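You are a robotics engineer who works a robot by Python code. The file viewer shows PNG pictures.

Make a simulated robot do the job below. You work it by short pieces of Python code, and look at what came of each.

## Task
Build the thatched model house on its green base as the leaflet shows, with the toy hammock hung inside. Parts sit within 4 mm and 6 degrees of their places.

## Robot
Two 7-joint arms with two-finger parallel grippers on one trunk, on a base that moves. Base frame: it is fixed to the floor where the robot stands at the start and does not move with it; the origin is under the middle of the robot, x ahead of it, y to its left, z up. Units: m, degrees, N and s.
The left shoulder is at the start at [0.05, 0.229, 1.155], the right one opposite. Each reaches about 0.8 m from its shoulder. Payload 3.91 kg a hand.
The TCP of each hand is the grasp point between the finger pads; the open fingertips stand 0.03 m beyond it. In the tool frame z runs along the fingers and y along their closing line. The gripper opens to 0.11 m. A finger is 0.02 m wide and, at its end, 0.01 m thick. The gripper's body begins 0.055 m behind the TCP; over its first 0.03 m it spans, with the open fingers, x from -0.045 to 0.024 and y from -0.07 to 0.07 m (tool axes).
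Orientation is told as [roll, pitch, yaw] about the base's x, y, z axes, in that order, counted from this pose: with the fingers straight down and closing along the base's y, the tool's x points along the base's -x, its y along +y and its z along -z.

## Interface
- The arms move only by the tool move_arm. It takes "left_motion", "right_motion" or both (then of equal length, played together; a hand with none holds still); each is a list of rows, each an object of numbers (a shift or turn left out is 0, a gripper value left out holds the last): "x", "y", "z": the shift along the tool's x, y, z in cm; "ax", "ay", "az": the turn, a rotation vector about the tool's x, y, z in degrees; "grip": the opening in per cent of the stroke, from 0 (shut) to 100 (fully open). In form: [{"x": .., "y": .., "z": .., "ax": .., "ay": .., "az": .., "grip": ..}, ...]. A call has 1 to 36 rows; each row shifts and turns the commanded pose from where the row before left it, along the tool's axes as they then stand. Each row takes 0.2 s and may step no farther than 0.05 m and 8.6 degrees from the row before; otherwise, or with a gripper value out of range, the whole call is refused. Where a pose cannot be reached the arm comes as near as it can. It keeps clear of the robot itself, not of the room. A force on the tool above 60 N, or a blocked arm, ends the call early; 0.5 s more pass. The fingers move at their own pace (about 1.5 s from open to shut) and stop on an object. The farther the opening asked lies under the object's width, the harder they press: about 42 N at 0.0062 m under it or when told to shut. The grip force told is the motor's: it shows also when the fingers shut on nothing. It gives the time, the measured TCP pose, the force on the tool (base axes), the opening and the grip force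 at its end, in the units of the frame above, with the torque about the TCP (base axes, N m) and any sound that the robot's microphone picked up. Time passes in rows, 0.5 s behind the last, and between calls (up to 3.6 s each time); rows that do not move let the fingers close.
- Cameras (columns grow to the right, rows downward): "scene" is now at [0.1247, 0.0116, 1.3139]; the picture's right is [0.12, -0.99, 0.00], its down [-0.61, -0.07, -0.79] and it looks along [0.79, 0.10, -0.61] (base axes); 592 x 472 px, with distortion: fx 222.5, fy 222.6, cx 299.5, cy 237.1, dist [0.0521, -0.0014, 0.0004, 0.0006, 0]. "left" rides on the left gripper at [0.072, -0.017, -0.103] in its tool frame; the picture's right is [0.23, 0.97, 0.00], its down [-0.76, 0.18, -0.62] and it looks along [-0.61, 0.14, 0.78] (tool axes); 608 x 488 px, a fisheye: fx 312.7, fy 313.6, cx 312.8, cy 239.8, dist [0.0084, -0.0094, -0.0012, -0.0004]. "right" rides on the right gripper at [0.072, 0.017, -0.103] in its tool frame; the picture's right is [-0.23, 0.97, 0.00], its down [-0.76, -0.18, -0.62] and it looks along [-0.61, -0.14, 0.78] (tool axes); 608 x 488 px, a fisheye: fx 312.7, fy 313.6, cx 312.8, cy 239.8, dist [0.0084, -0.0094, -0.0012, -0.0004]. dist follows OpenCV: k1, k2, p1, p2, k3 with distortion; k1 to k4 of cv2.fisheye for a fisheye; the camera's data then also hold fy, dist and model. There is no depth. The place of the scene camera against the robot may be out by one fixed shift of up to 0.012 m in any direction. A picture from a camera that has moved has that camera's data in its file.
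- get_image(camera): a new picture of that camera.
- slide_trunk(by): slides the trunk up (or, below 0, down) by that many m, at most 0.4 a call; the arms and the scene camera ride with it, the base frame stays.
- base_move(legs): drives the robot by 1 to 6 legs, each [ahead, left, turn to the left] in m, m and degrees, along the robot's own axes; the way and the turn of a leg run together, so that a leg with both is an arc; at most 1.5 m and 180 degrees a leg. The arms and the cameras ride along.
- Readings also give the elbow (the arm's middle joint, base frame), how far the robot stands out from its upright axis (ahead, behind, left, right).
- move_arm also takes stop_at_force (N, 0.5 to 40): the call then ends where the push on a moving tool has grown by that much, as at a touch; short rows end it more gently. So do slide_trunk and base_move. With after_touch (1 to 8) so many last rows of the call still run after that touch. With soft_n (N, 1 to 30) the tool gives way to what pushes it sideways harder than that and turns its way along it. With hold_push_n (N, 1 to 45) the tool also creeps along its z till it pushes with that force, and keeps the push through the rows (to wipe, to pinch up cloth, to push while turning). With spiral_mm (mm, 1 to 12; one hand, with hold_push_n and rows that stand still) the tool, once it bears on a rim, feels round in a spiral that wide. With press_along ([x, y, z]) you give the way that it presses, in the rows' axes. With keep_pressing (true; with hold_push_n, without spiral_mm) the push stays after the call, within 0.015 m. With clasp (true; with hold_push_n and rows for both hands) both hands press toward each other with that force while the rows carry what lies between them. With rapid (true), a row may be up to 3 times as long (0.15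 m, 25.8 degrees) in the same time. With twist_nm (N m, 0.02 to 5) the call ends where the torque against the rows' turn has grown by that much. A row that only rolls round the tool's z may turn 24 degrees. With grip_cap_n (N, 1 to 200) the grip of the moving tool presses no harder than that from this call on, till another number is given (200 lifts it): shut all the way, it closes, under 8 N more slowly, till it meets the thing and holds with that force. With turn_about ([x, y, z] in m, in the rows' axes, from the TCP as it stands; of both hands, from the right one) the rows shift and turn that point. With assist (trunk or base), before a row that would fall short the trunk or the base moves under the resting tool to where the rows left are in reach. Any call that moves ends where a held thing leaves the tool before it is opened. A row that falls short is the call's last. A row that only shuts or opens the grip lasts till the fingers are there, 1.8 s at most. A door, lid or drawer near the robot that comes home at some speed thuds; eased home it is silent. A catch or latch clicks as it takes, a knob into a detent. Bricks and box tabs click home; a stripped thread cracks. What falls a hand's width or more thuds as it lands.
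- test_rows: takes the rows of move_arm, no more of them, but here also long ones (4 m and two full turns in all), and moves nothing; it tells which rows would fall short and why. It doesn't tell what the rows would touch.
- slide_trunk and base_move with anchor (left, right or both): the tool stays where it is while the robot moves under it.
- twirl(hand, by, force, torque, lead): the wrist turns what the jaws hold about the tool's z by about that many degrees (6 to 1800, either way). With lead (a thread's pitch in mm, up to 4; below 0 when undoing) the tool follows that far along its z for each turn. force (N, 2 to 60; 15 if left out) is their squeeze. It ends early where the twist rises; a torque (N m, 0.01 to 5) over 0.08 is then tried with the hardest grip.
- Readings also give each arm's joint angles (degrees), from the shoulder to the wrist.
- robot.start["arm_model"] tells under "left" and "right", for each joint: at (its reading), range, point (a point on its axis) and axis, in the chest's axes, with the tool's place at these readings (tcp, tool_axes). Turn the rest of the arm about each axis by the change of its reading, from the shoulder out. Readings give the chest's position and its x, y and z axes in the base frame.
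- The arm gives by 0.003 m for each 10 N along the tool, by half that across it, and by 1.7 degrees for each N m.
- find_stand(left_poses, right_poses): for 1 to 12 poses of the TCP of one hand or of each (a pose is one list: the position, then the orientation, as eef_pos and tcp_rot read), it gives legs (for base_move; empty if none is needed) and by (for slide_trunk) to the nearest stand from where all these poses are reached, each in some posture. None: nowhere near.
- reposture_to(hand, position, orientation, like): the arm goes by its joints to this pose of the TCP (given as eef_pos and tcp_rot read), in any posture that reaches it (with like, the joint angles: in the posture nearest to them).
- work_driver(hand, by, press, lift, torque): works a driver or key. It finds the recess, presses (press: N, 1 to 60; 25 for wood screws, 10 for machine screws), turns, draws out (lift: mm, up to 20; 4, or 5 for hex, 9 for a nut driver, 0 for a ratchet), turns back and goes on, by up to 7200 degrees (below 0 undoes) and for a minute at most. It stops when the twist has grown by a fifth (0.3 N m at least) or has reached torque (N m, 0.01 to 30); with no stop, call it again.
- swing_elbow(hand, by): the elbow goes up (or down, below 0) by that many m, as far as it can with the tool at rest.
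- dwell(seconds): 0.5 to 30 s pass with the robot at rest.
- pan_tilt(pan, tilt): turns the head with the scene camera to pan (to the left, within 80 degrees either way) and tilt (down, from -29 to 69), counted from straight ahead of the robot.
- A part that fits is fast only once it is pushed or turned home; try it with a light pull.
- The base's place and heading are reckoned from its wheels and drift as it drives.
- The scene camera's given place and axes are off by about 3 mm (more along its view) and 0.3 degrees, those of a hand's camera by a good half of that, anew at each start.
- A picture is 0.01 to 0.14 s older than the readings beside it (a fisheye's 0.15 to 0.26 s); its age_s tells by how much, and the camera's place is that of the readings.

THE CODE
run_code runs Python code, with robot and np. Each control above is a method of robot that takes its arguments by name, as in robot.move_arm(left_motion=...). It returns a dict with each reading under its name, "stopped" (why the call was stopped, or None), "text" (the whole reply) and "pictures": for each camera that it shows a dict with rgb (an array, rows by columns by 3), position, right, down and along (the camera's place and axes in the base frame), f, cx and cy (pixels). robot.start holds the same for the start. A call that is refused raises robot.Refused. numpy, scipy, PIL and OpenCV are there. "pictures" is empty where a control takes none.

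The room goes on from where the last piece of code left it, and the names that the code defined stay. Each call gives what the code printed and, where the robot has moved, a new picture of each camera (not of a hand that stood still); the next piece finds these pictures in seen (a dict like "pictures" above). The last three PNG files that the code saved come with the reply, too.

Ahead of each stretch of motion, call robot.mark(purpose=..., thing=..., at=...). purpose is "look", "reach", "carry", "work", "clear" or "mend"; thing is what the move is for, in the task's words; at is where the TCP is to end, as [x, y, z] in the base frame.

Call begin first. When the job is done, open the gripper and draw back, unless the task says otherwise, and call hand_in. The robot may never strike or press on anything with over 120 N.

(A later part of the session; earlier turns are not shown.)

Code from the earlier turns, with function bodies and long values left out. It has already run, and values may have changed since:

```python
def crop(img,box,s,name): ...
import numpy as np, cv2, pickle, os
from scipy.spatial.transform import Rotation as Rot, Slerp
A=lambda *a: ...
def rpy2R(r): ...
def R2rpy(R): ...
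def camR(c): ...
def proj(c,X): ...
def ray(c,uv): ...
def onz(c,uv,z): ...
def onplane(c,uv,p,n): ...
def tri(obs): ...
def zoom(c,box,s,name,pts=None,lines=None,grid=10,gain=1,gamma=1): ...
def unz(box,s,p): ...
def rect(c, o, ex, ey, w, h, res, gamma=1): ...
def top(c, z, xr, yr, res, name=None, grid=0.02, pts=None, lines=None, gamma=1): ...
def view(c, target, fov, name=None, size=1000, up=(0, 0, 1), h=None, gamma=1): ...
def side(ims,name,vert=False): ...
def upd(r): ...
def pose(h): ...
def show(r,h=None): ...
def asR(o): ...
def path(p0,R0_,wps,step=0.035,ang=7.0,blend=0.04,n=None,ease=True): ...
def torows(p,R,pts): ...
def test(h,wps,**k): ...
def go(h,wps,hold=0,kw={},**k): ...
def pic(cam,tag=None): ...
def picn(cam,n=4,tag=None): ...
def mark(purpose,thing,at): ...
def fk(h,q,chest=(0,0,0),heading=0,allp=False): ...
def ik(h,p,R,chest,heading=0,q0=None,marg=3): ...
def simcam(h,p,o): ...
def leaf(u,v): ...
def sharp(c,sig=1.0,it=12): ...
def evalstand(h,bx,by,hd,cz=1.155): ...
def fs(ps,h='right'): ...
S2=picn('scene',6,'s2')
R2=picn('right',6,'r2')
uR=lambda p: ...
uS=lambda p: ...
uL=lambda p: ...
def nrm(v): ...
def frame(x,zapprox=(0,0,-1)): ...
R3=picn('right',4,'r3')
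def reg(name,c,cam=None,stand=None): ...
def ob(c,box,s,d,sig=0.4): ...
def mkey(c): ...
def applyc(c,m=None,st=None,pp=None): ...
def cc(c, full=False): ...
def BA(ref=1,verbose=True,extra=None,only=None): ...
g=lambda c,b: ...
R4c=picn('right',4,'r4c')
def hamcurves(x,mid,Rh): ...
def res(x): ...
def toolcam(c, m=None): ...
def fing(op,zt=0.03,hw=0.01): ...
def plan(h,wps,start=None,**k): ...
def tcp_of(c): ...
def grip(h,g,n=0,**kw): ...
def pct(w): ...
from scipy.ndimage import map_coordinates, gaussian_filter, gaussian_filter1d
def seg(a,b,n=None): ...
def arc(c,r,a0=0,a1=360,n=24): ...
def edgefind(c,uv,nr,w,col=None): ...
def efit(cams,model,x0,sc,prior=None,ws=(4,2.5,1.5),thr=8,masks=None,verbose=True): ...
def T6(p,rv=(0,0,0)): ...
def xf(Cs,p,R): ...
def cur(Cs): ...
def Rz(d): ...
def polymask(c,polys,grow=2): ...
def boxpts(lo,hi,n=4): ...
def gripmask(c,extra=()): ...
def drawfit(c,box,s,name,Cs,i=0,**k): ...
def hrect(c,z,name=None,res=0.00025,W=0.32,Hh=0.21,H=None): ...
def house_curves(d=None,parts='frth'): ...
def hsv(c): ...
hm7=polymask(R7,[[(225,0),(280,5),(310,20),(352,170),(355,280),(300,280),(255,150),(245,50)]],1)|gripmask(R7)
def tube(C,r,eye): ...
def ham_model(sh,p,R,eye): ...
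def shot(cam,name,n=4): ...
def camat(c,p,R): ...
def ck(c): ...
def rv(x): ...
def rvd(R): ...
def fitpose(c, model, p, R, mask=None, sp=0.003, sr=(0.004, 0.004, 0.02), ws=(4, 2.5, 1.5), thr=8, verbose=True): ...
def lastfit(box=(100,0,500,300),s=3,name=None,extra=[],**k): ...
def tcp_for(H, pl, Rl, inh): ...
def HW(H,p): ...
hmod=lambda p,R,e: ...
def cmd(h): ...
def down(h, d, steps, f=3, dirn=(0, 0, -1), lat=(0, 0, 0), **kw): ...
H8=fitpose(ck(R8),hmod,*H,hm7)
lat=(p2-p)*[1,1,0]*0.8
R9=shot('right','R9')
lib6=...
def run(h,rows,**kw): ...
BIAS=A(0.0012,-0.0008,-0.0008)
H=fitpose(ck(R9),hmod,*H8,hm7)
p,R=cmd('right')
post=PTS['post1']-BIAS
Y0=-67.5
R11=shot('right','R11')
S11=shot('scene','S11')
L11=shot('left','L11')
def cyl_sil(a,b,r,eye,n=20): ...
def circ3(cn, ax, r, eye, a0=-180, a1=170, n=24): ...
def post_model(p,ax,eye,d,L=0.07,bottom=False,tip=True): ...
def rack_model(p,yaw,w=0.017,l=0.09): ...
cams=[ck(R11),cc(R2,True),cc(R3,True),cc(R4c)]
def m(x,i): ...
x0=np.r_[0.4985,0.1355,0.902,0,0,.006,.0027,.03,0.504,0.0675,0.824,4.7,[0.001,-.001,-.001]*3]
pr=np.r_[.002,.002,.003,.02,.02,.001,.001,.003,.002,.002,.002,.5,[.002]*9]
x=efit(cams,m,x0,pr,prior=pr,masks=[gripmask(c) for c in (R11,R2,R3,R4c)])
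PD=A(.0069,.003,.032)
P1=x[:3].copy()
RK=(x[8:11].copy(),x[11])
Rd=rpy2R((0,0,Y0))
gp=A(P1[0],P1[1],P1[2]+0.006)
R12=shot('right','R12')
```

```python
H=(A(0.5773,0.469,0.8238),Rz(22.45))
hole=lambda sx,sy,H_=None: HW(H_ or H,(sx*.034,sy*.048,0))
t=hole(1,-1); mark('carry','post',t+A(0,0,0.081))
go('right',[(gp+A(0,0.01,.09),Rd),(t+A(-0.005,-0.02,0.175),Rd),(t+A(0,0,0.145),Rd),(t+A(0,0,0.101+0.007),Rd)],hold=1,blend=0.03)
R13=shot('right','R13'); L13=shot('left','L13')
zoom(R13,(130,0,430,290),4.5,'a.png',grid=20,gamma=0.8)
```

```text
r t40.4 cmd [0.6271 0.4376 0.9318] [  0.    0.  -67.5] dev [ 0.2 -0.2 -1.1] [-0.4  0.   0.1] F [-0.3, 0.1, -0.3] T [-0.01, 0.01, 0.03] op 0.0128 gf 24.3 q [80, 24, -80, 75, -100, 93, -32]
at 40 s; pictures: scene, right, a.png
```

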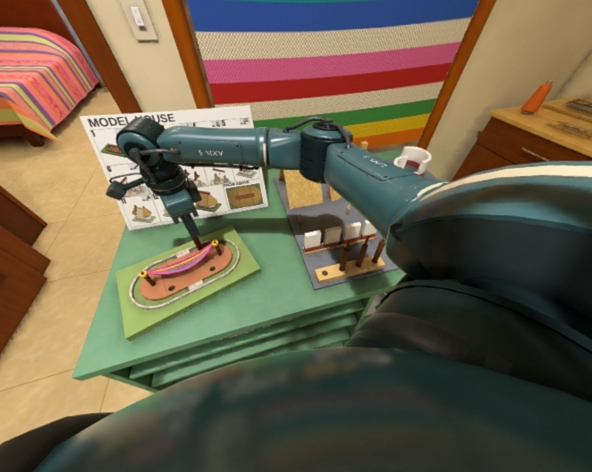

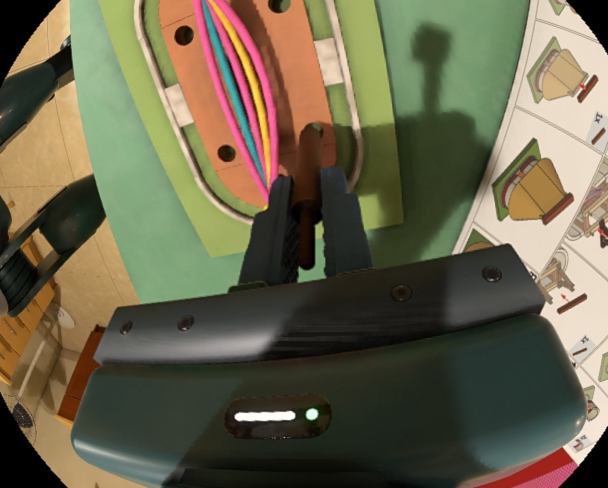

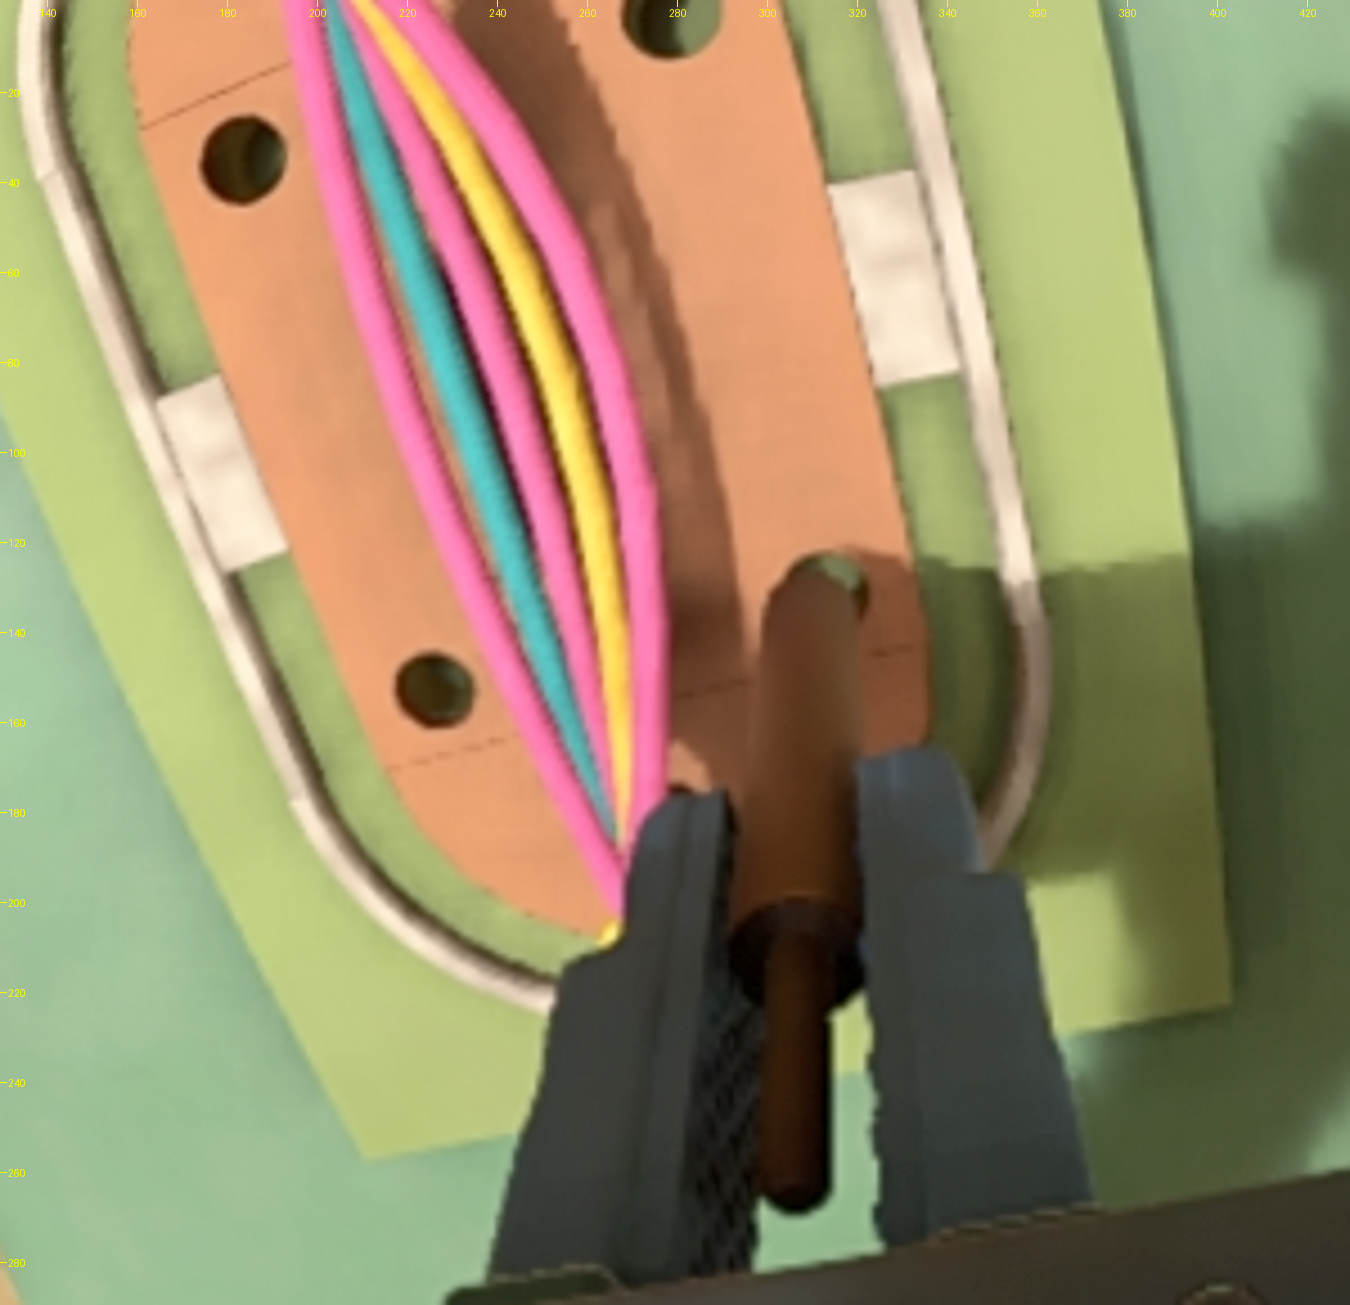

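```python
BUILT=[boxpts((-.012,-.088,.035),(.012,.088,.05)),]
s_=np.linspace(-1,1,15); f_=1-s_**2
BUILT=[np.vstack([np.c_[k*(.004+.0145*f_[i:i+2]),s_[i:i+2]*.076,.047-.028*f_[i:i+2]+dz] for k in(-1,1) for dz in(-.004,.004)]) for i in range(14)]
BUILT+=[boxpts((-.008,s*.08-.008,0),(.008,s*.08+.008,.054)) for s in(-1,1)]
def hmask(c,H,extra=(),tool=()):
    return polymask(ck(c),[HW(H,b) for b in BUILT]+list(extra),1)|gripmask(c,tool)
def fithouse(c,H,tool=(),parts='frthb',**k):
    mod=lambda p,R,e: xf(house_curves(None,parts),p,R)
    Hn=fitpose(ck(c),mod,*H,hmask(c,H,tool=tool),**k); print('  house',Hn[0].round(4),rvd(Hn[1]).round(2)); return Hn
postbox=[boxpts((-.0072,-.0072,-.026),(.0072,.0072,.102))]
H13=fithouse(R13,H,postbox); im1=lastfit((130,0,430,290),3)
def fitpost(cs,x0=(0,0,.006,0,0,.094),prL=0.002):
    cams=[toolcam(c) for c in cs]
    def m(x,i):
        ax=nrm((x[3],x[4],-1)); p=x[:3]; e=cams[i]['position']
        return cyl_sil(p-ax*.028,p-ax*(x[5]-.002),PD[0],e,24)+[circ3(p-ax*x[5],ax,PD[0],e,-75,75,14),circ3(p,ax,PD[0],e,-50,50,10)]+cyl_sil(p+ax*.006,p+ax*.027,PD[1],e,10)+[circ3(p+ax*PD[2],ax,PD[1]*.75,e,120,240,6)]
    pr=A(.001,.0005,.001,.01,.005,prL); x=efit(cams,m,x0,pr,prior=pr,ws=(2.5,1.5,1.2),thr=5)
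    b=x[:3]-nrm((x[3],x[4],-1))*x[5]; print('  post',(x*1000).round(2),'sd',(efit.sd*1000).round(2),'bottom',(b*1000).round(2))
    fitpost.im=drawfit(cams[-1],(280,110,340,280),5,None,m(x,len(cs)-1),len(cs)-1,gamma=.7); return x,b
xp,b=fitpost([R12,R13]); im2=fitpost.im
c=ck(R12); pk,Rk=R12['cmd']
def m(x,i): return rack_model(x[:3],x[3])+xf([arc((0,x[4],0),x[5],90-80,90+80,16)],x[:3],Rz(x[3]))
pr=A(.002,.002,.002,.5,.001,.0005); x=efit([c],m,np.r_[RK[0],RK[1],.069,.0075],pr,prior=pr,masks=[gripmask(R12,postbox)]); print(x)
print('rack hole in tool',Rk.T@(x[:3]+Rz(x[3])@A(0,x[4],0)-pk)*1000)
im3=drawfit(c,(280,90,350,170),6,None,m(x,0))
pk,Rk=R13['cmd']; print('house hole in tool',Rk.T@(hole(1,-1,H13)-pk)*1000)
side([im1,im2,im3],'a.png')
```

```text
efit n [270] med|r| [0.14] inl [260]
  shift mm [ 1.31  0.48 -7.36] turn [ 0.09  0.39 -0.06] sd [0.05 0.07 0.16] [0.09 0.12 0.04]
  house [0.5786 0.4695 0.8164] [ 0.17  0.37 22.39]
efit n [33, 25] med|r| [0.08, 0.17] inl [33, 23]
  post [  0.04   0.24   6.05 -40.58   3.14  90.86] sd [ 0.59  0.14  0.81 10.75  2.52  2.61] bottom [ 3.73 -0.04 96.83]
efit n [50] med|r| [0.11] inl [50]
[0.5043 0.068  0.8225 4.3455 0.069  0.0077]
rack hole in tool [  2.6752   2.4608 110.2754]
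house hole in tool [ -0.0905   1.3419 115.7494]
at 40 s; pictures: a.png
```

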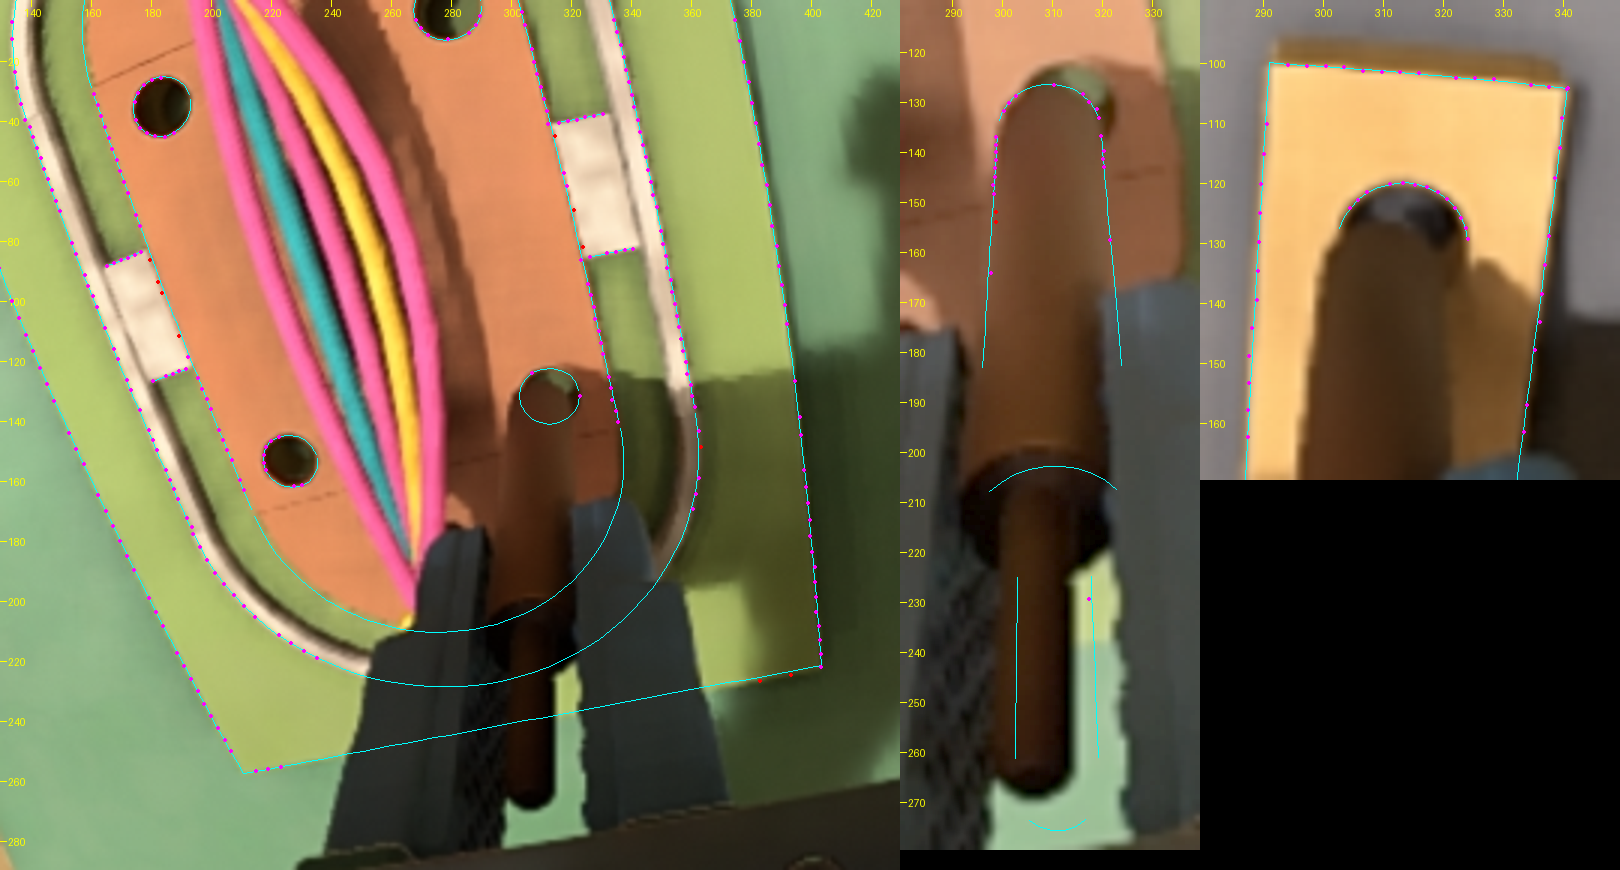

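```python
print(cc(R13)['position'],ck(R13)['position'],R13['age_s'],R13['st']['chest position'],R9['st']['chest position'],R12['st']['chest position'])
r=upd(robot.dwell(seconds=0.5)); show(r,'right'); print(r['chest position'])
R14=shot('right','R14'); S14=shot('scene','S14')
H14=fithouse(R14,H13,postbox)
t=toolcam(R14); Ls=fing(R14['st']['right_opening'])
side([zoom(t,(255,150,365,280),6,None,lines=Ls+post_model(A(0,0,.006),(0,0,-1),t['position'],PD,.094),gamma=.6),zoom(toolcam(R11),(235,150,385,280),6,None,lines=fing(R11['st']['right_opening']),gamma=.6)],'a.png')
side([zoom(S2,(305,235,395,295),8,None),zoom(S14,(305,235,395,295),8,None)],'b.png')
```

```text
[0.6167 0.512  1.0328] [0.6161 0.5116 1.0357] 0.239 [0.0987, 0.2643, 1.1577] [0.0985, 0.2643, 1.1578] [0.0986, 0.2643, 1.1578]
right pos [0.6273, 0.437, 0.9309] rot [-0.3, -0.4, -67.4] F [0.7, 0.9, 0.4] T [-0.03, 0.01, -0.02] open 0.0128 gf 24.6 q [80.0, 24.2, -80.5, 75.4, -100.2, 93.2, -31.8]
 t 40.9 stopped: None []
[0.0986, 0.2643, 1.1576]
efit n [160] med|r| [0.16] inl [151]
  shift mm [ 0.18 -0.61  2.71] turn [ 0.37 -2.17 -0.07] sd [0.08 0.11 0.2 ] [0.17 0.17 0.06]
  house [0.5788 0.4689 0.8192] [ 0.11 -1.84 22.33]
at 41 s; pictures: scene, a.png, b.png
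```

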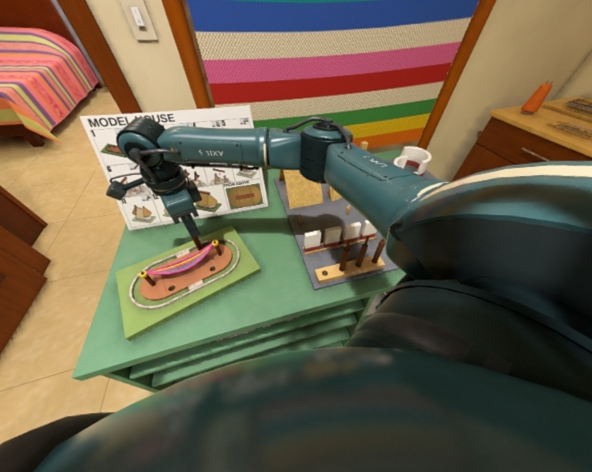

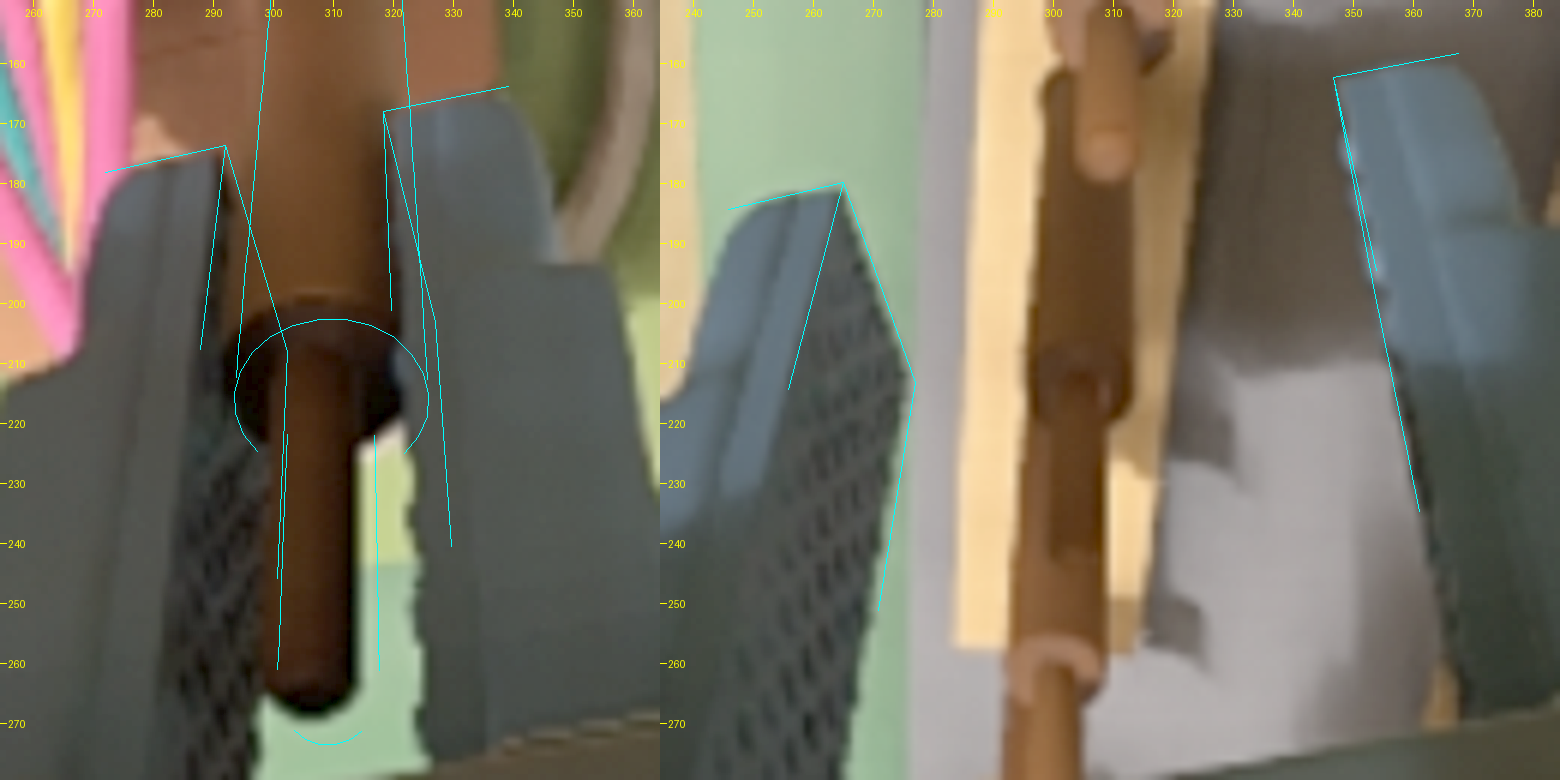

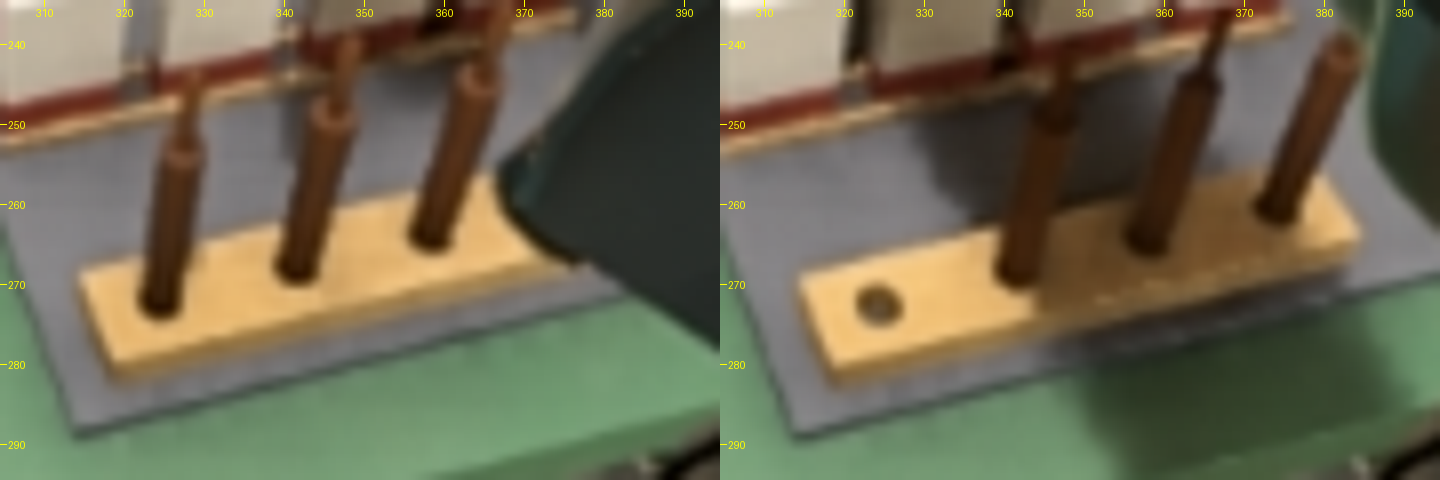

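```python
H14=fithouse(R14,H,postbox); im1=lastfit((130,0,430,290),3)
def fitpost(cs,x0=(0,0,.006,0,0,.094),prL=0.002,ws=(4,2.5,1.5,1.2)):
    cams=[toolcam(c) for c in cs]
    def m(x,i):
        ax=nrm((x[3],x[4],-1)); p=x[:3]; e=cams[i]['position']
        a=cyl_sil(p-ax*.045,p-ax*(x[5]-.002),PD[0],e,24)
        return a+[circ3(p-ax*x[5],ax,PD[0],e,-75,75,14),circ3(p,ax,PD[0],e,-50,50,10),circ3(p,ax,PD[0],e,125,235,10)]+cyl_sil(p+ax*.008,p+ax*.027,PD[1],e,10)+[circ3(p+ax*PD[2],ax,PD[1]*.75,e,120,240,6)]
    pr=A(.002,.0007,.001,.01,.01,prL); x=efit(cams,m,x0,pr,prior=pr,ws=ws,thr=4)
    b=x[:3]-nrm((x[3],x[4],-1))*x[5]; print('  post',(x*1000).round(2),'sd',(efit.sd*1000).round(2),'bottom',(b*1000).round(2))
    fitpost.im=drawfit(cams[-1],(280,110,340,280),5,None,m(x,len(cs)-1),len(cs)-1,gamma=.7); return x,b
xp,b=fitpost([R12,R13,R14],(0.0023,-.0005,.006,0,0,.094)); im2=fitpost.im
pk,Rk=R14['cmd']; print('house hole in tool',Rk.T@(hole(1,-1,H14)-pk)*1000)
side([im1,im2],'a.png')
```

```text
efit n [285] med|r| [0.16] inl [277]
  shift mm [1.3  0.28 0.17] turn [ 0.03  0.52 -0.08] sd [0.05 0.06 0.14] [0.09 0.12 0.04]
  house [0.5786 0.4693 0.824 ] [ 0.13  0.51 22.37]
efit n [65, 60, 67] med|r| [0.14, 0.15, 0.12] inl [65, 58, 65]
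  post [ 2.16 -0.5   6.01 -5.78 -3.74 93.56] sd [0.32 0.08 0.46 4.51 1.28 1.09] bottom [ 2.7  -0.15 99.57]
house hole in tool [ -0.2891   1.2375 108.2994]
at 41 s; pictures: a.png
```

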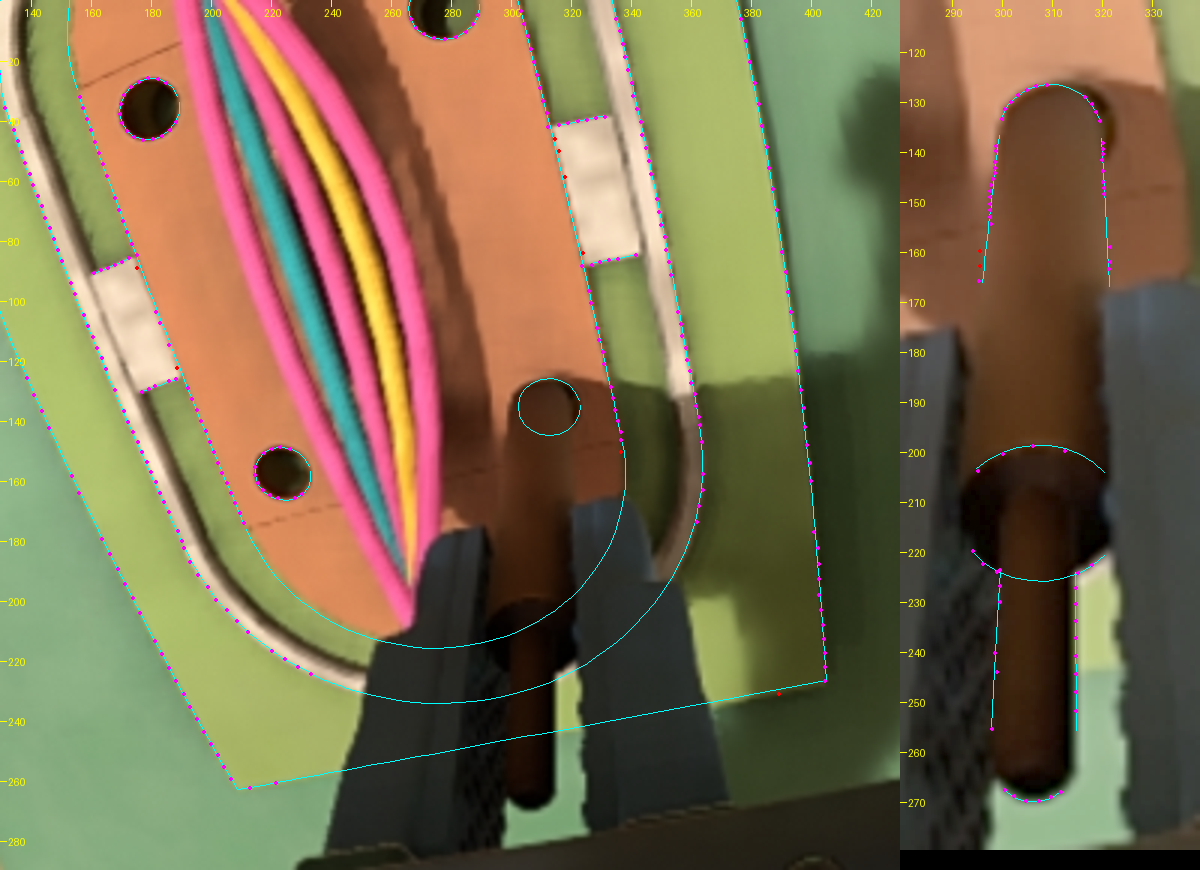

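```python
lib6+=r'''
def rot_between(a,b):
    a,b=nrm(a),nrm(b); v=np.cross(a,b); s=np.linalg.norm(v); return np.eye(3) if s<1e-9 else rv(v/s*np.arctan2(s,a@b))
def sink(h,p,R,dirn,steps,f=4,first=1,**kw):
    # (p,R): aligned pose at the present height; then along dirn by steps (mm); the first rows take up the correction
    p0,R0_=cmd(h); s=np.cumsum(steps)*1e-3; dirn=nrm(dirn); pts=[]
    for i,x in enumerate(s):
        k=min(1,(i+1)/first); pts.append((p0+(p-p0)*k+dirn*x, rv(np.radians(rvd(R@R0_.T))*k)@R0_, None))
    return run(h,torows(p0,R0_,pts),stop_at_force=f,**kw)
def settle(t=0.5): return upd(robot.dwell(seconds=t))
'''
open('lib6.py','w').write(lib6); exec(lib6)
def post_target(Hn,sx,sy,xp,b,w=0.6):
    pk,Rk=cmd('right'); up=Hn[1][:,2]; ax=Rk@nrm((xp[3],xp[4],-1))
    Rn=rv(w*np.radians(rvd(rot_between(ax,up))))@Rk
    hl=hole(sx,sy,Hn); gap=(pk+Rk@b-hl)@up; pn=hl+up*gap-Rn@b
    print('  corr',((pn-pk)*1000).round(2),rvd(Rn@Rk.T).round(2),'foot shift',((hl+up*gap-pk-Rk@b)*1000).round(2),'gap %.1f'%(gap*1000)); return pn,Rn,-up,gap
pn,Rn,dn,gap=post_target(H14,1,-1,xp,b)
r=sink('right',pn,Rn,dn,[2,2,1.5,1.5,1.5,1.5,2,3,3,3,3,2,2,1.5,1.5,1.5,1.5],f=4,first=2)
R15=shot('right','R15')
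```

```text
corr [ 3.13 -1.87 -0.03] [-0.21  0.36  0.  ] foot shift [ 2.51 -2.24 -0.02] gap 8.7
  stop; left to go [-0.   0.  -3.3]
r t44.9 cmd [0.6299 0.4358 0.901 ] [ -0.4  -0.1 -67.5] dev [ 0.7 -2.7 -0. ] [-0.3 -0.1  0.1] F [-0.7, -0.1, 0.9] T [0.0, 0.0, 0.01] op 0.0128 gf 24.6 q [77, 24, -82, 74, -102, 90, -33] STOP stopped in row 17 (right hand): the force on the tool changed by as much as was asked; the commanded pose now
at 45 s; pictures: scene, right
```

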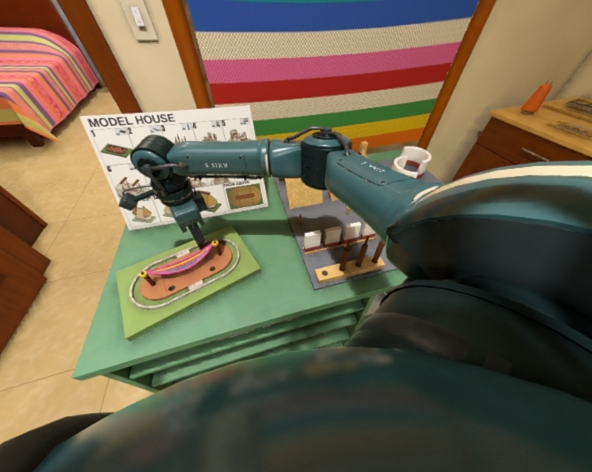

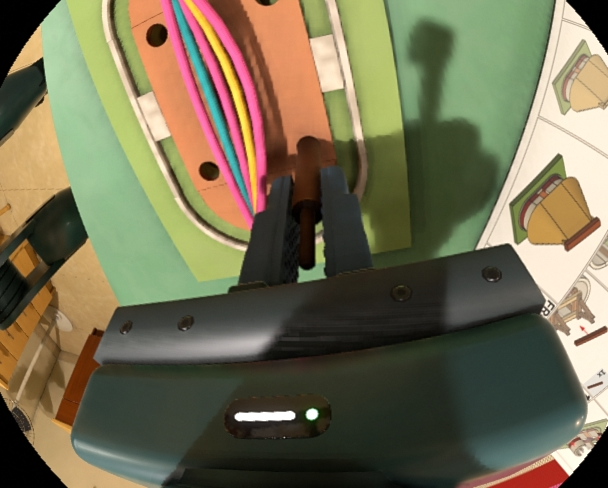

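```python
H=(A(0.578,0.4692,0.824),Rz(22.42))
def add_post(sx,sy): BUILT.append(boxpts((sx*.034-.008,sy*.048-.008,0),(sx*.034+.008,sy*.048+.008,.072))); BUILT.append(boxpts((sx*.034-.004,sy*.048-.004,.07),(sx*.034+.004,sy*.048+.004,.105)))
add_post(1,-1)
rdir=A(np.sin(np.radians(4.45)),-np.cos(np.radians(4.45)),0); PP=[A(0.4988,0.1365,0.899)+rdir*0.0457*i for i in range(4)]
def to_post(i):
    p,R=cmd('right'); mark('clear','post',p+A(0,0,.07)); grip('right',25)
    mark('reach','post',PP[i]+A(0,0,.006))
    go('right',[(A(p[0],p[1],0.985),R),(PP[i]+A(0,0.02,.086),Rd,30),(PP[i]+A(0,0,.07),Rd)],hold=3,blend=0.025)
    c=shot('right','Rp%d'%i); k=ck(c)
    def m(x,j): return post_model(x[:3],(x[3],x[4],1),k['position'],PD)+rack_model(x[5:8],x[8])
    pr=A(.003,.003,.001,.005,.005,.003,.003,.002,.5)
    x=efit([k],m,np.r_[PP[i],0,0,PP[0][:2]+rdir[:2]*.0686,0.820,4.45],pr,prior=pr,masks=[gripmask(c)],ws=(5,3,1.5)); print(x,efit.sd*1000)
    drawfit(k,(260,20,370,290),4,'a.png',m(x,0),gamma=.7); return x
x=to_post(1)
```

```text
r t45.4 cmd [0.6299 0.4358 0.901 ] [ -0.4  -0.1 -67.5] dev [ 0.7 -2.8 -0.1] [-0.3 -0.1  0.1] F [0.7, -0.1, 0.8] T [0.0, 0.01, 0.03] op 0.0278 gf 0.2 q [77, 24, -82, 74, -102, 90, -33]  
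r t49.2 cmd [0.5023 0.0909 0.969 ] [  0.    0.  -67.5] dev [ 2.3 -0.1  2.1] [-0.5  0.2  0.1] F [-0.5, 0.4, 0.4] T [-0.01, 0.0, 0.04] op 0.033 gf 0.0 q [72, 99, -73, 140, -88, 88, -41]  
efit n [171] med|r| [0.12] inl [168]
[ 0.5016  0.0905  0.8989 -0.0034  0.0008  0.5035  0.0677  0.8192  4.3664] [ 0.0834  0.3784  0.843   2.5314  4.8445  0.0628  0.1136  0.3299 66.2036]
at 49 s; pictures: scene, right, a.png
```

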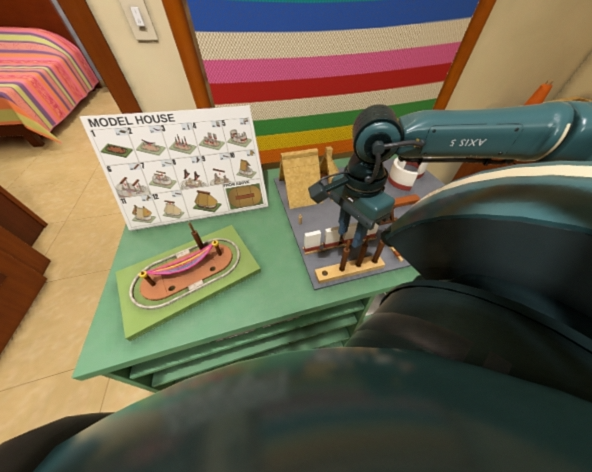

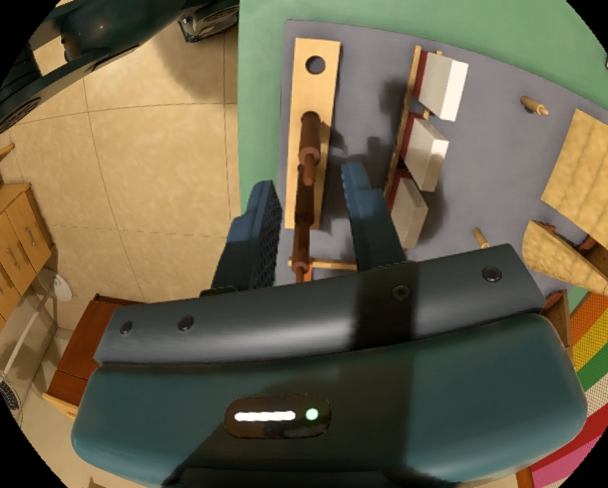

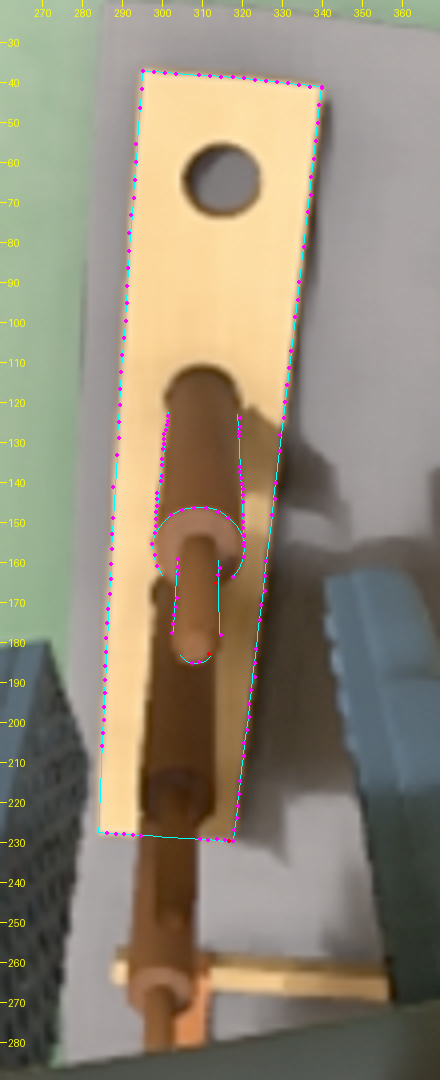

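```python
def carry_post(x,sx,sy,via=None):
    global Hn,xp,b
    gp=A(x[0],x[1],0.905)
    go('right',[(gp+A(0,0,.04),Rd),(gp,Rd,25)],step=0.022)
    grip('right',0,grip_cap_n=30)
    t=hole(sx,sy); mark('carry','post',t+A(0,0,0.077))
    go('right',[(gp+A(0,0,.024),Rd)],step=0.012)
    w=[(gp+A(0,0.005,.09),Rd)]+([(via,Rd)] if via is not None else [])+[(t+A(0,-0.01,0.175),Rd),(t+A(0,0,0.145),Rd),(t+A(0,0,0.101+0.008),Rd)]
    go('right',w,hold=3,blend=0.03)
    c=shot('right','Rh%d%d'%(sx,sy))
    Hn=fithouse(c,H,postbox,ws=(6,3,1.5)); im1=lastfit((130,0,470,290),3)
    xp,b=fitpost([c]); side([im1,fitpost.im],'a.png')
    return post_target(Hn,sx,sy,xp,b)
pn,Rn,dn,gap=carry_post(x,-1,-1)
```

```text
r t50.4 cmd [0.5016 0.0905 0.905 ] [  0.    0.  -67.5] dev [ 2.1 -1.9  1.3] [-0.5  0.2  0.1] F [-0.2, -0.3, 0.1] T [-0.04, -0.02, 0.02] op 0.0278 gf 0.0 q [64, 98, -81, 138, -100, 77, -40]  
r t51.4 cmd [0.5016 0.0905 0.905 ] [  0.    0.  -67.5] dev [ 2.1 -2.   1.3] [-0.5  0.2  0.1] F [0.2, 0.4, -0.3] T [0.0, 0.0, 0.01] op 0.0129 gf 27.9 q [64, 98, -81, 138, -100, 77, -40]  
r t52.2 cmd [0.5016 0.0905 0.929 ] [  0.    0.  -67.5] dev [ 2.1 -2.6  1.2] [-0.5  0.2  0.1] F [0.0, -0.1, -0.4] T [0.01, -0.03, -0.01] op 0.0129 gf 27.5 q [66, 99, -77, 140, -96, 81, -41]  
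r t55.7 cmd [0.5649 0.4119 0.933 ] [  0.    0.  -67.5] dev [ 1.7 -1.5 -1.7] [-0.5  0.2  0.1] F [-0.3, 0.1, -1.4] T [0.02, 0.0, 0.02] op 0.0129 gf 27.8 q [77, 30, -80, 94, -100, 95, -20]  
efit n [209] med|r| [0.13] inl [202]
  shift mm [-0.04  0.    0.03] turn [-0.03 -0.27 -0.03] sd [0.07 0.09 0.14] [0.12 0.12 0.05]
  house [0.578  0.4692 0.824 ] [-0.08 -0.26 22.39]
efit n [55] med|r| [0.12] inl [55]
  post [  1.4   -0.2    6.44 -16.26  -4.54  94.88] sd [0.53 0.14 0.86 8.41 2.34 2.19] bottom [  2.95   0.23 101.31]
  corr [ 0.4  -1.75  0.03] [-0.59 -0.23 -0.  ] foot shift [ 0.81 -2.8   0.01] gap 7.7
at 56 s; pictures: scene, right, a.png
```

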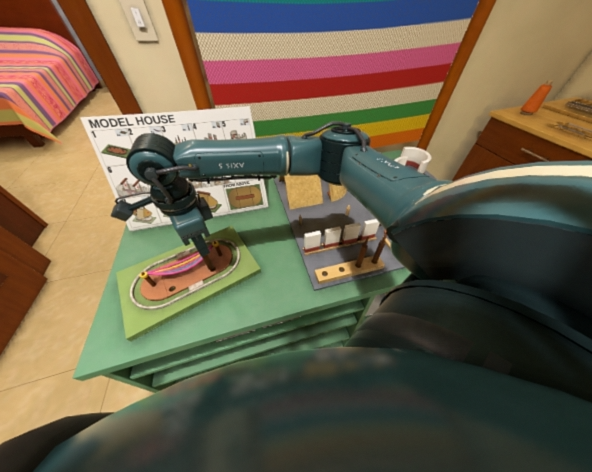

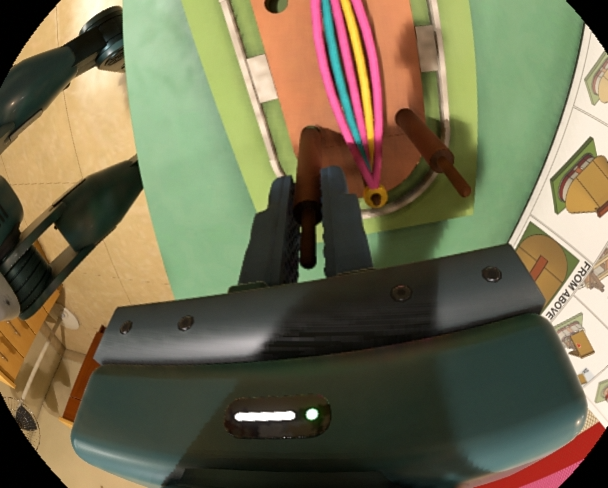

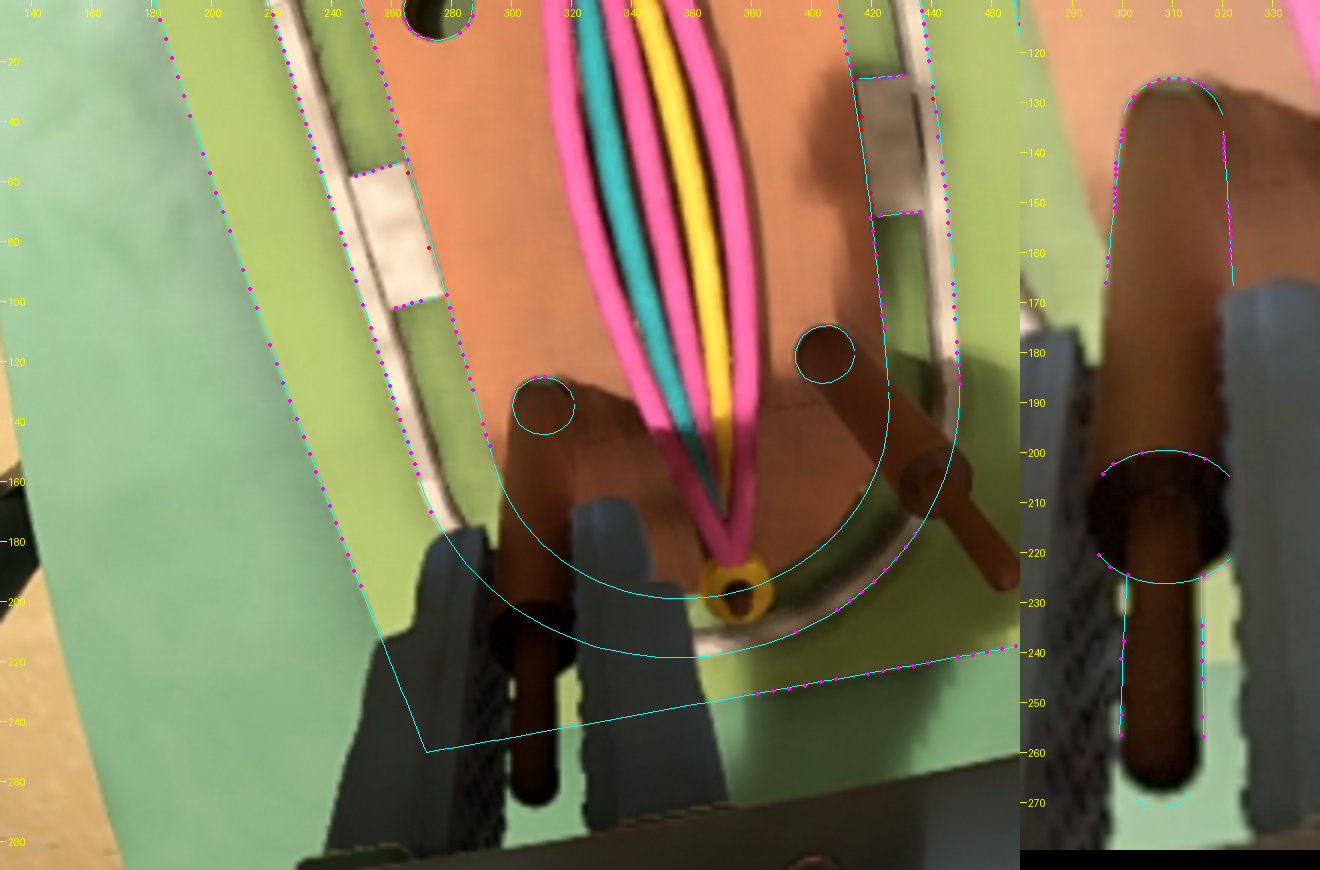

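```python
c=PICS['Rh-1-1']; t=toolcam(c)
u=A(309.5,124)+np.arange(0,7,.5)[:,None]*A(0,1)
print(np.stack([map_coordinates(c['rgb'][...,i].astype(float),[u[:,1],u[:,0]],order=1) for i in range(3)],1).round())
xp[3]=-0.005; b=A(0.0019,0.0002,0.0996)
pn,Rn,dn,gap=post_target(Hn,-1,-1,xp,b)
PSTEP=[2,2,2,1.5,1.5,2,3,4,4,3,2,2,1.5,1.5,1.5,1.5,1.5]
r=sink('right',pn,Rn,dn,PSTEP,f=4,first=2)
```

```text
[[198. 134.  93.]
 [177. 123.  85.]
 [156. 112.  76.]
 [125.  92.  59.]
 [ 94.  72.  41.]
 [ 86.  70.  41.]
 [ 78.  67.  41.]
 [ 71.  57.  34.]
 [ 64.  48.  26.]
 [ 62.  42.  22.]
 [ 62.  37.  18.]
 [ 64.  37.  20.]
 [ 68.  38.  20.]
 [ 68.  38.  21.]]
  corr [ 0.29 -1.41  0.01] [-0.24 -0.08 -0.  ] foot shift [ 0.43 -1.82  0.  ] gap 9.4
  stop; left to go [ 0.  -0.  -5.6]
r t59.1 cmd [0.5653 0.4104 0.9021] [ -0.   -0.2 -67.5] dev [ 1.2 -1.2  0. ] [-0.2  0.3  0.1] F [0.1, 0.3, 1.3] T [0.01, 0.03, -0.03] op 0.0129 gf 28.0 q [75, 30, -81, 93, -103, 92, -20] STOP stopped in row 14 (right hand): the force on the tool changed by as much as was asked; the commanded pose now
at 59 s; pictures: scene, right
```

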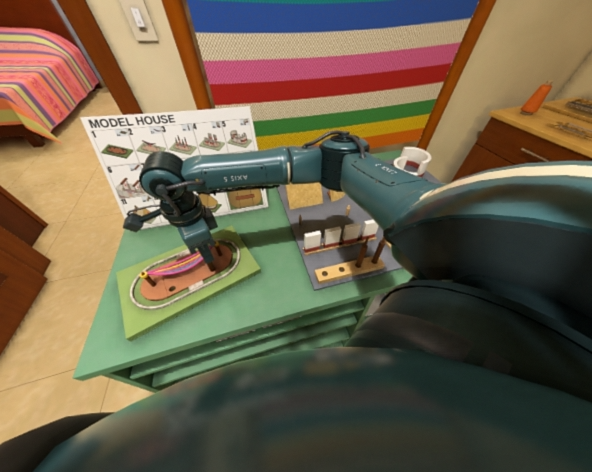

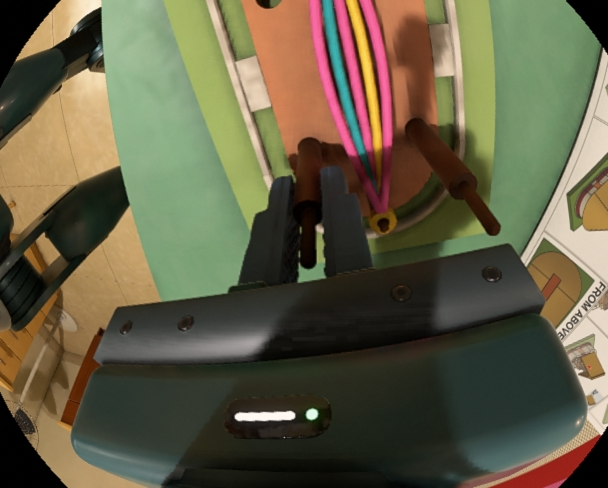

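```python
add_post(-1,-1)
def fitpost(cs,x0=(0.001,-0.0002,.006,-0.005,-0.004,.0936),prL=0.0005):
    cams=[toolcam(c) for c in cs]
    def mk(bot):
      def m(x,i):
        ax=nrm((x[3],x[4],-1)); p=x[:3]; e=cams[i]['position']
        a=cyl_sil(p-ax*.045,p-ax*(x[5]-.004),PD[0],e,24)
        return a+([circ3(p-ax*x[5],ax,PD[0],e,-75,75,14)] if bot else [])+[circ3(p,ax,PD[0],e,-50,50,10),circ3(p,ax,PD[0],e,125,235,10)]+cyl_sil(p+ax*.008,p+ax*.027,PD[1],e,10)
      return m
    pr=A(.002,.0007,.0005,.002,.01,prL); x=efit(cams,mk(0),x0,pr,prior=pr,ws=(4,2.5,1.5),thr=4,verbose=False)
    pr[3]=.008; m=mk(1); x=efit(cams,m,x,pr,prior=pr,ws=(1.5,1.2),thr=4)
    b=x[:3]-nrm((x[3],x[4],-1))*x[5]; print('  post',(x*1000).round(2),'bottom',(b*1000).round(2))
    fitpost.im=drawfit(cams[-1],(280,110,340,280),5,None,m(x,len(cs)-1),len(cs)-1,gamma=.7); return x,b
def carry_post(x,sx,sy,via=None):
    global Hn,xp,b
    gp=A(x[0],x[1],0.905)+Rd[:,0]*0.001
    go('right',[(gp+A(0,0,.04),Rd),(gp,Rd,25)],step=0.022)
    grip('right',0,grip_cap_n=30)
    t=hole(sx,sy); mark('carry','post',t+A(0,0,0.077))
    go('right',[(gp+A(0,0,.024),Rd)],step=0.012)
    w=[(gp+A(0,0.005,.09),Rd)]+([(via,Rd)] if via is not None else [])+[(t+A(-0.005,-0.005,0.175),Rd),(t+A(0,0,0.145),Rd),(t+A(0,0,0.101+0.011),Rd)]
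    go('right',w,hold=3,blend=0.03)
    c=shot('right','Rh%d%d'%(sx,sy))
    Hn=fithouse(c,H,postbox,ws=(6,3,1.5)); im1=lastfit((130,0,470,290),3)
    xp,b=fitpost([c]); side([im1,fitpost.im],'b.png')
    return post_target(Hn,sx,sy,xp,b)
PP=[p_+A(-.0007,-.0003,0) for p_ in PP]
x=to_post(2)
assert np.linalg.norm(x[:2]-PP[2][:2])<0.004
pn,Rn,dn,gap=carry_post(x,1,1,via=A(0.505,0.44,1.0))
```

```text
r t59.7 cmd [0.5653 0.4104 0.9021] [ -0.   -0.2 -67.5] dev [ 1.3 -1.3 -0.1] [-0.2  0.3  0.1] F [-0.3, -0.6, -0.4] T [0.04, -0.01, 0.0] op 0.0279 gf 0.1 q [75, 30, -81, 93, -103, 92, -20]  
r t63.4 cmd [0.5052 0.0451 0.969 ] [  0.    0.  -67.5] dev [ 0.8 -0.7  2.8] [-0.2  0.   0.2] F [-0.2, -0.1, -0.4] T [0.03, -0.02, -0.02] op 0.0325 gf 0.0 q [73, 110, -76, 139, -88, 85, -52]  
efit n [156] med|r| [0.13] inl [155]
[0.5054 0.0443 0.8986 0.0047 0.0002 0.5035 0.0672 0.8196 4.3939] [ 0.0822  0.4223  0.9496  2.1374  4.5636  0.0764  0.5198  0.7439 68.2662]
r t64.7 cmd [0.505  0.0453 0.905 ] [  0.    0.  -67.5] dev [0.7 0.4 3.9] [-0.2  0.   0.2] F [-0.5, 0.8, -0.2] T [-0.02, 0.0, 0.0] op 0.0278 gf 0.0 q [66, 107, -85, 137, -99, 73, -50]  
r t65.9 cmd [0.505  0.0453 0.905 ] [  0.    0.  -67.5] dev [0.8 0.3 3.8] [-0.2  0.   0.2] F [-0.4, -0.3, -0.9] T [0.0, -0.03, 0.03] op 0.0124 gf 24.7 q [66, 107, -85, 137, -99, 73, -50]  
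r t66.7 cmd [0.505  0.0453 0.929 ] [  0.    0.  -67.5] dev [ 1.6 -1.5  1.8] [-0.2  0.   0.2] F [-0.3, -0.1, -0.7] T [-0.01, -0.02, 0.0] op 0.0124 gf 24.6 q [68, 108, -81, 138, -94, 77, -51]  
r t71.2 cmd [0.5911 0.5265 0.936 ] [  0.    0.  -67.5] dev [ 1.4 -0.4  0.9] [-0.2  0.   0.2] F [0.1, -0.2, 0.3] T [0.01, -0.02, -0.01] op 0.0124 gf 24.7 q [83, 8, -84, 60, -99, 91, -30]  
efit n [254] med|r| [0.18] inl [233]
  shift mm [-0.8  -0.58 -2.46] turn [-0.05  0.71 -0.06] sd [0.07 0.09 0.18] [0.11 0.14 0.05]
  house [0.5772 0.4686 0.8215] [ 0.09  0.71 22.35]
efit n [67] med|r| [0.15] inl [67]
  post [-1.55 -0.37  9.25 -5.32  1.66 93.49] bottom [ -1.05  -0.52 102.74]
  corr [ 0.03  0.9  -0.  ] [-0.17  0.3   0.  ] foot shift [-0.51  0.59  0.01] gap 11.9
at 71 s; pictures: scene, right, a.png, b.png
```

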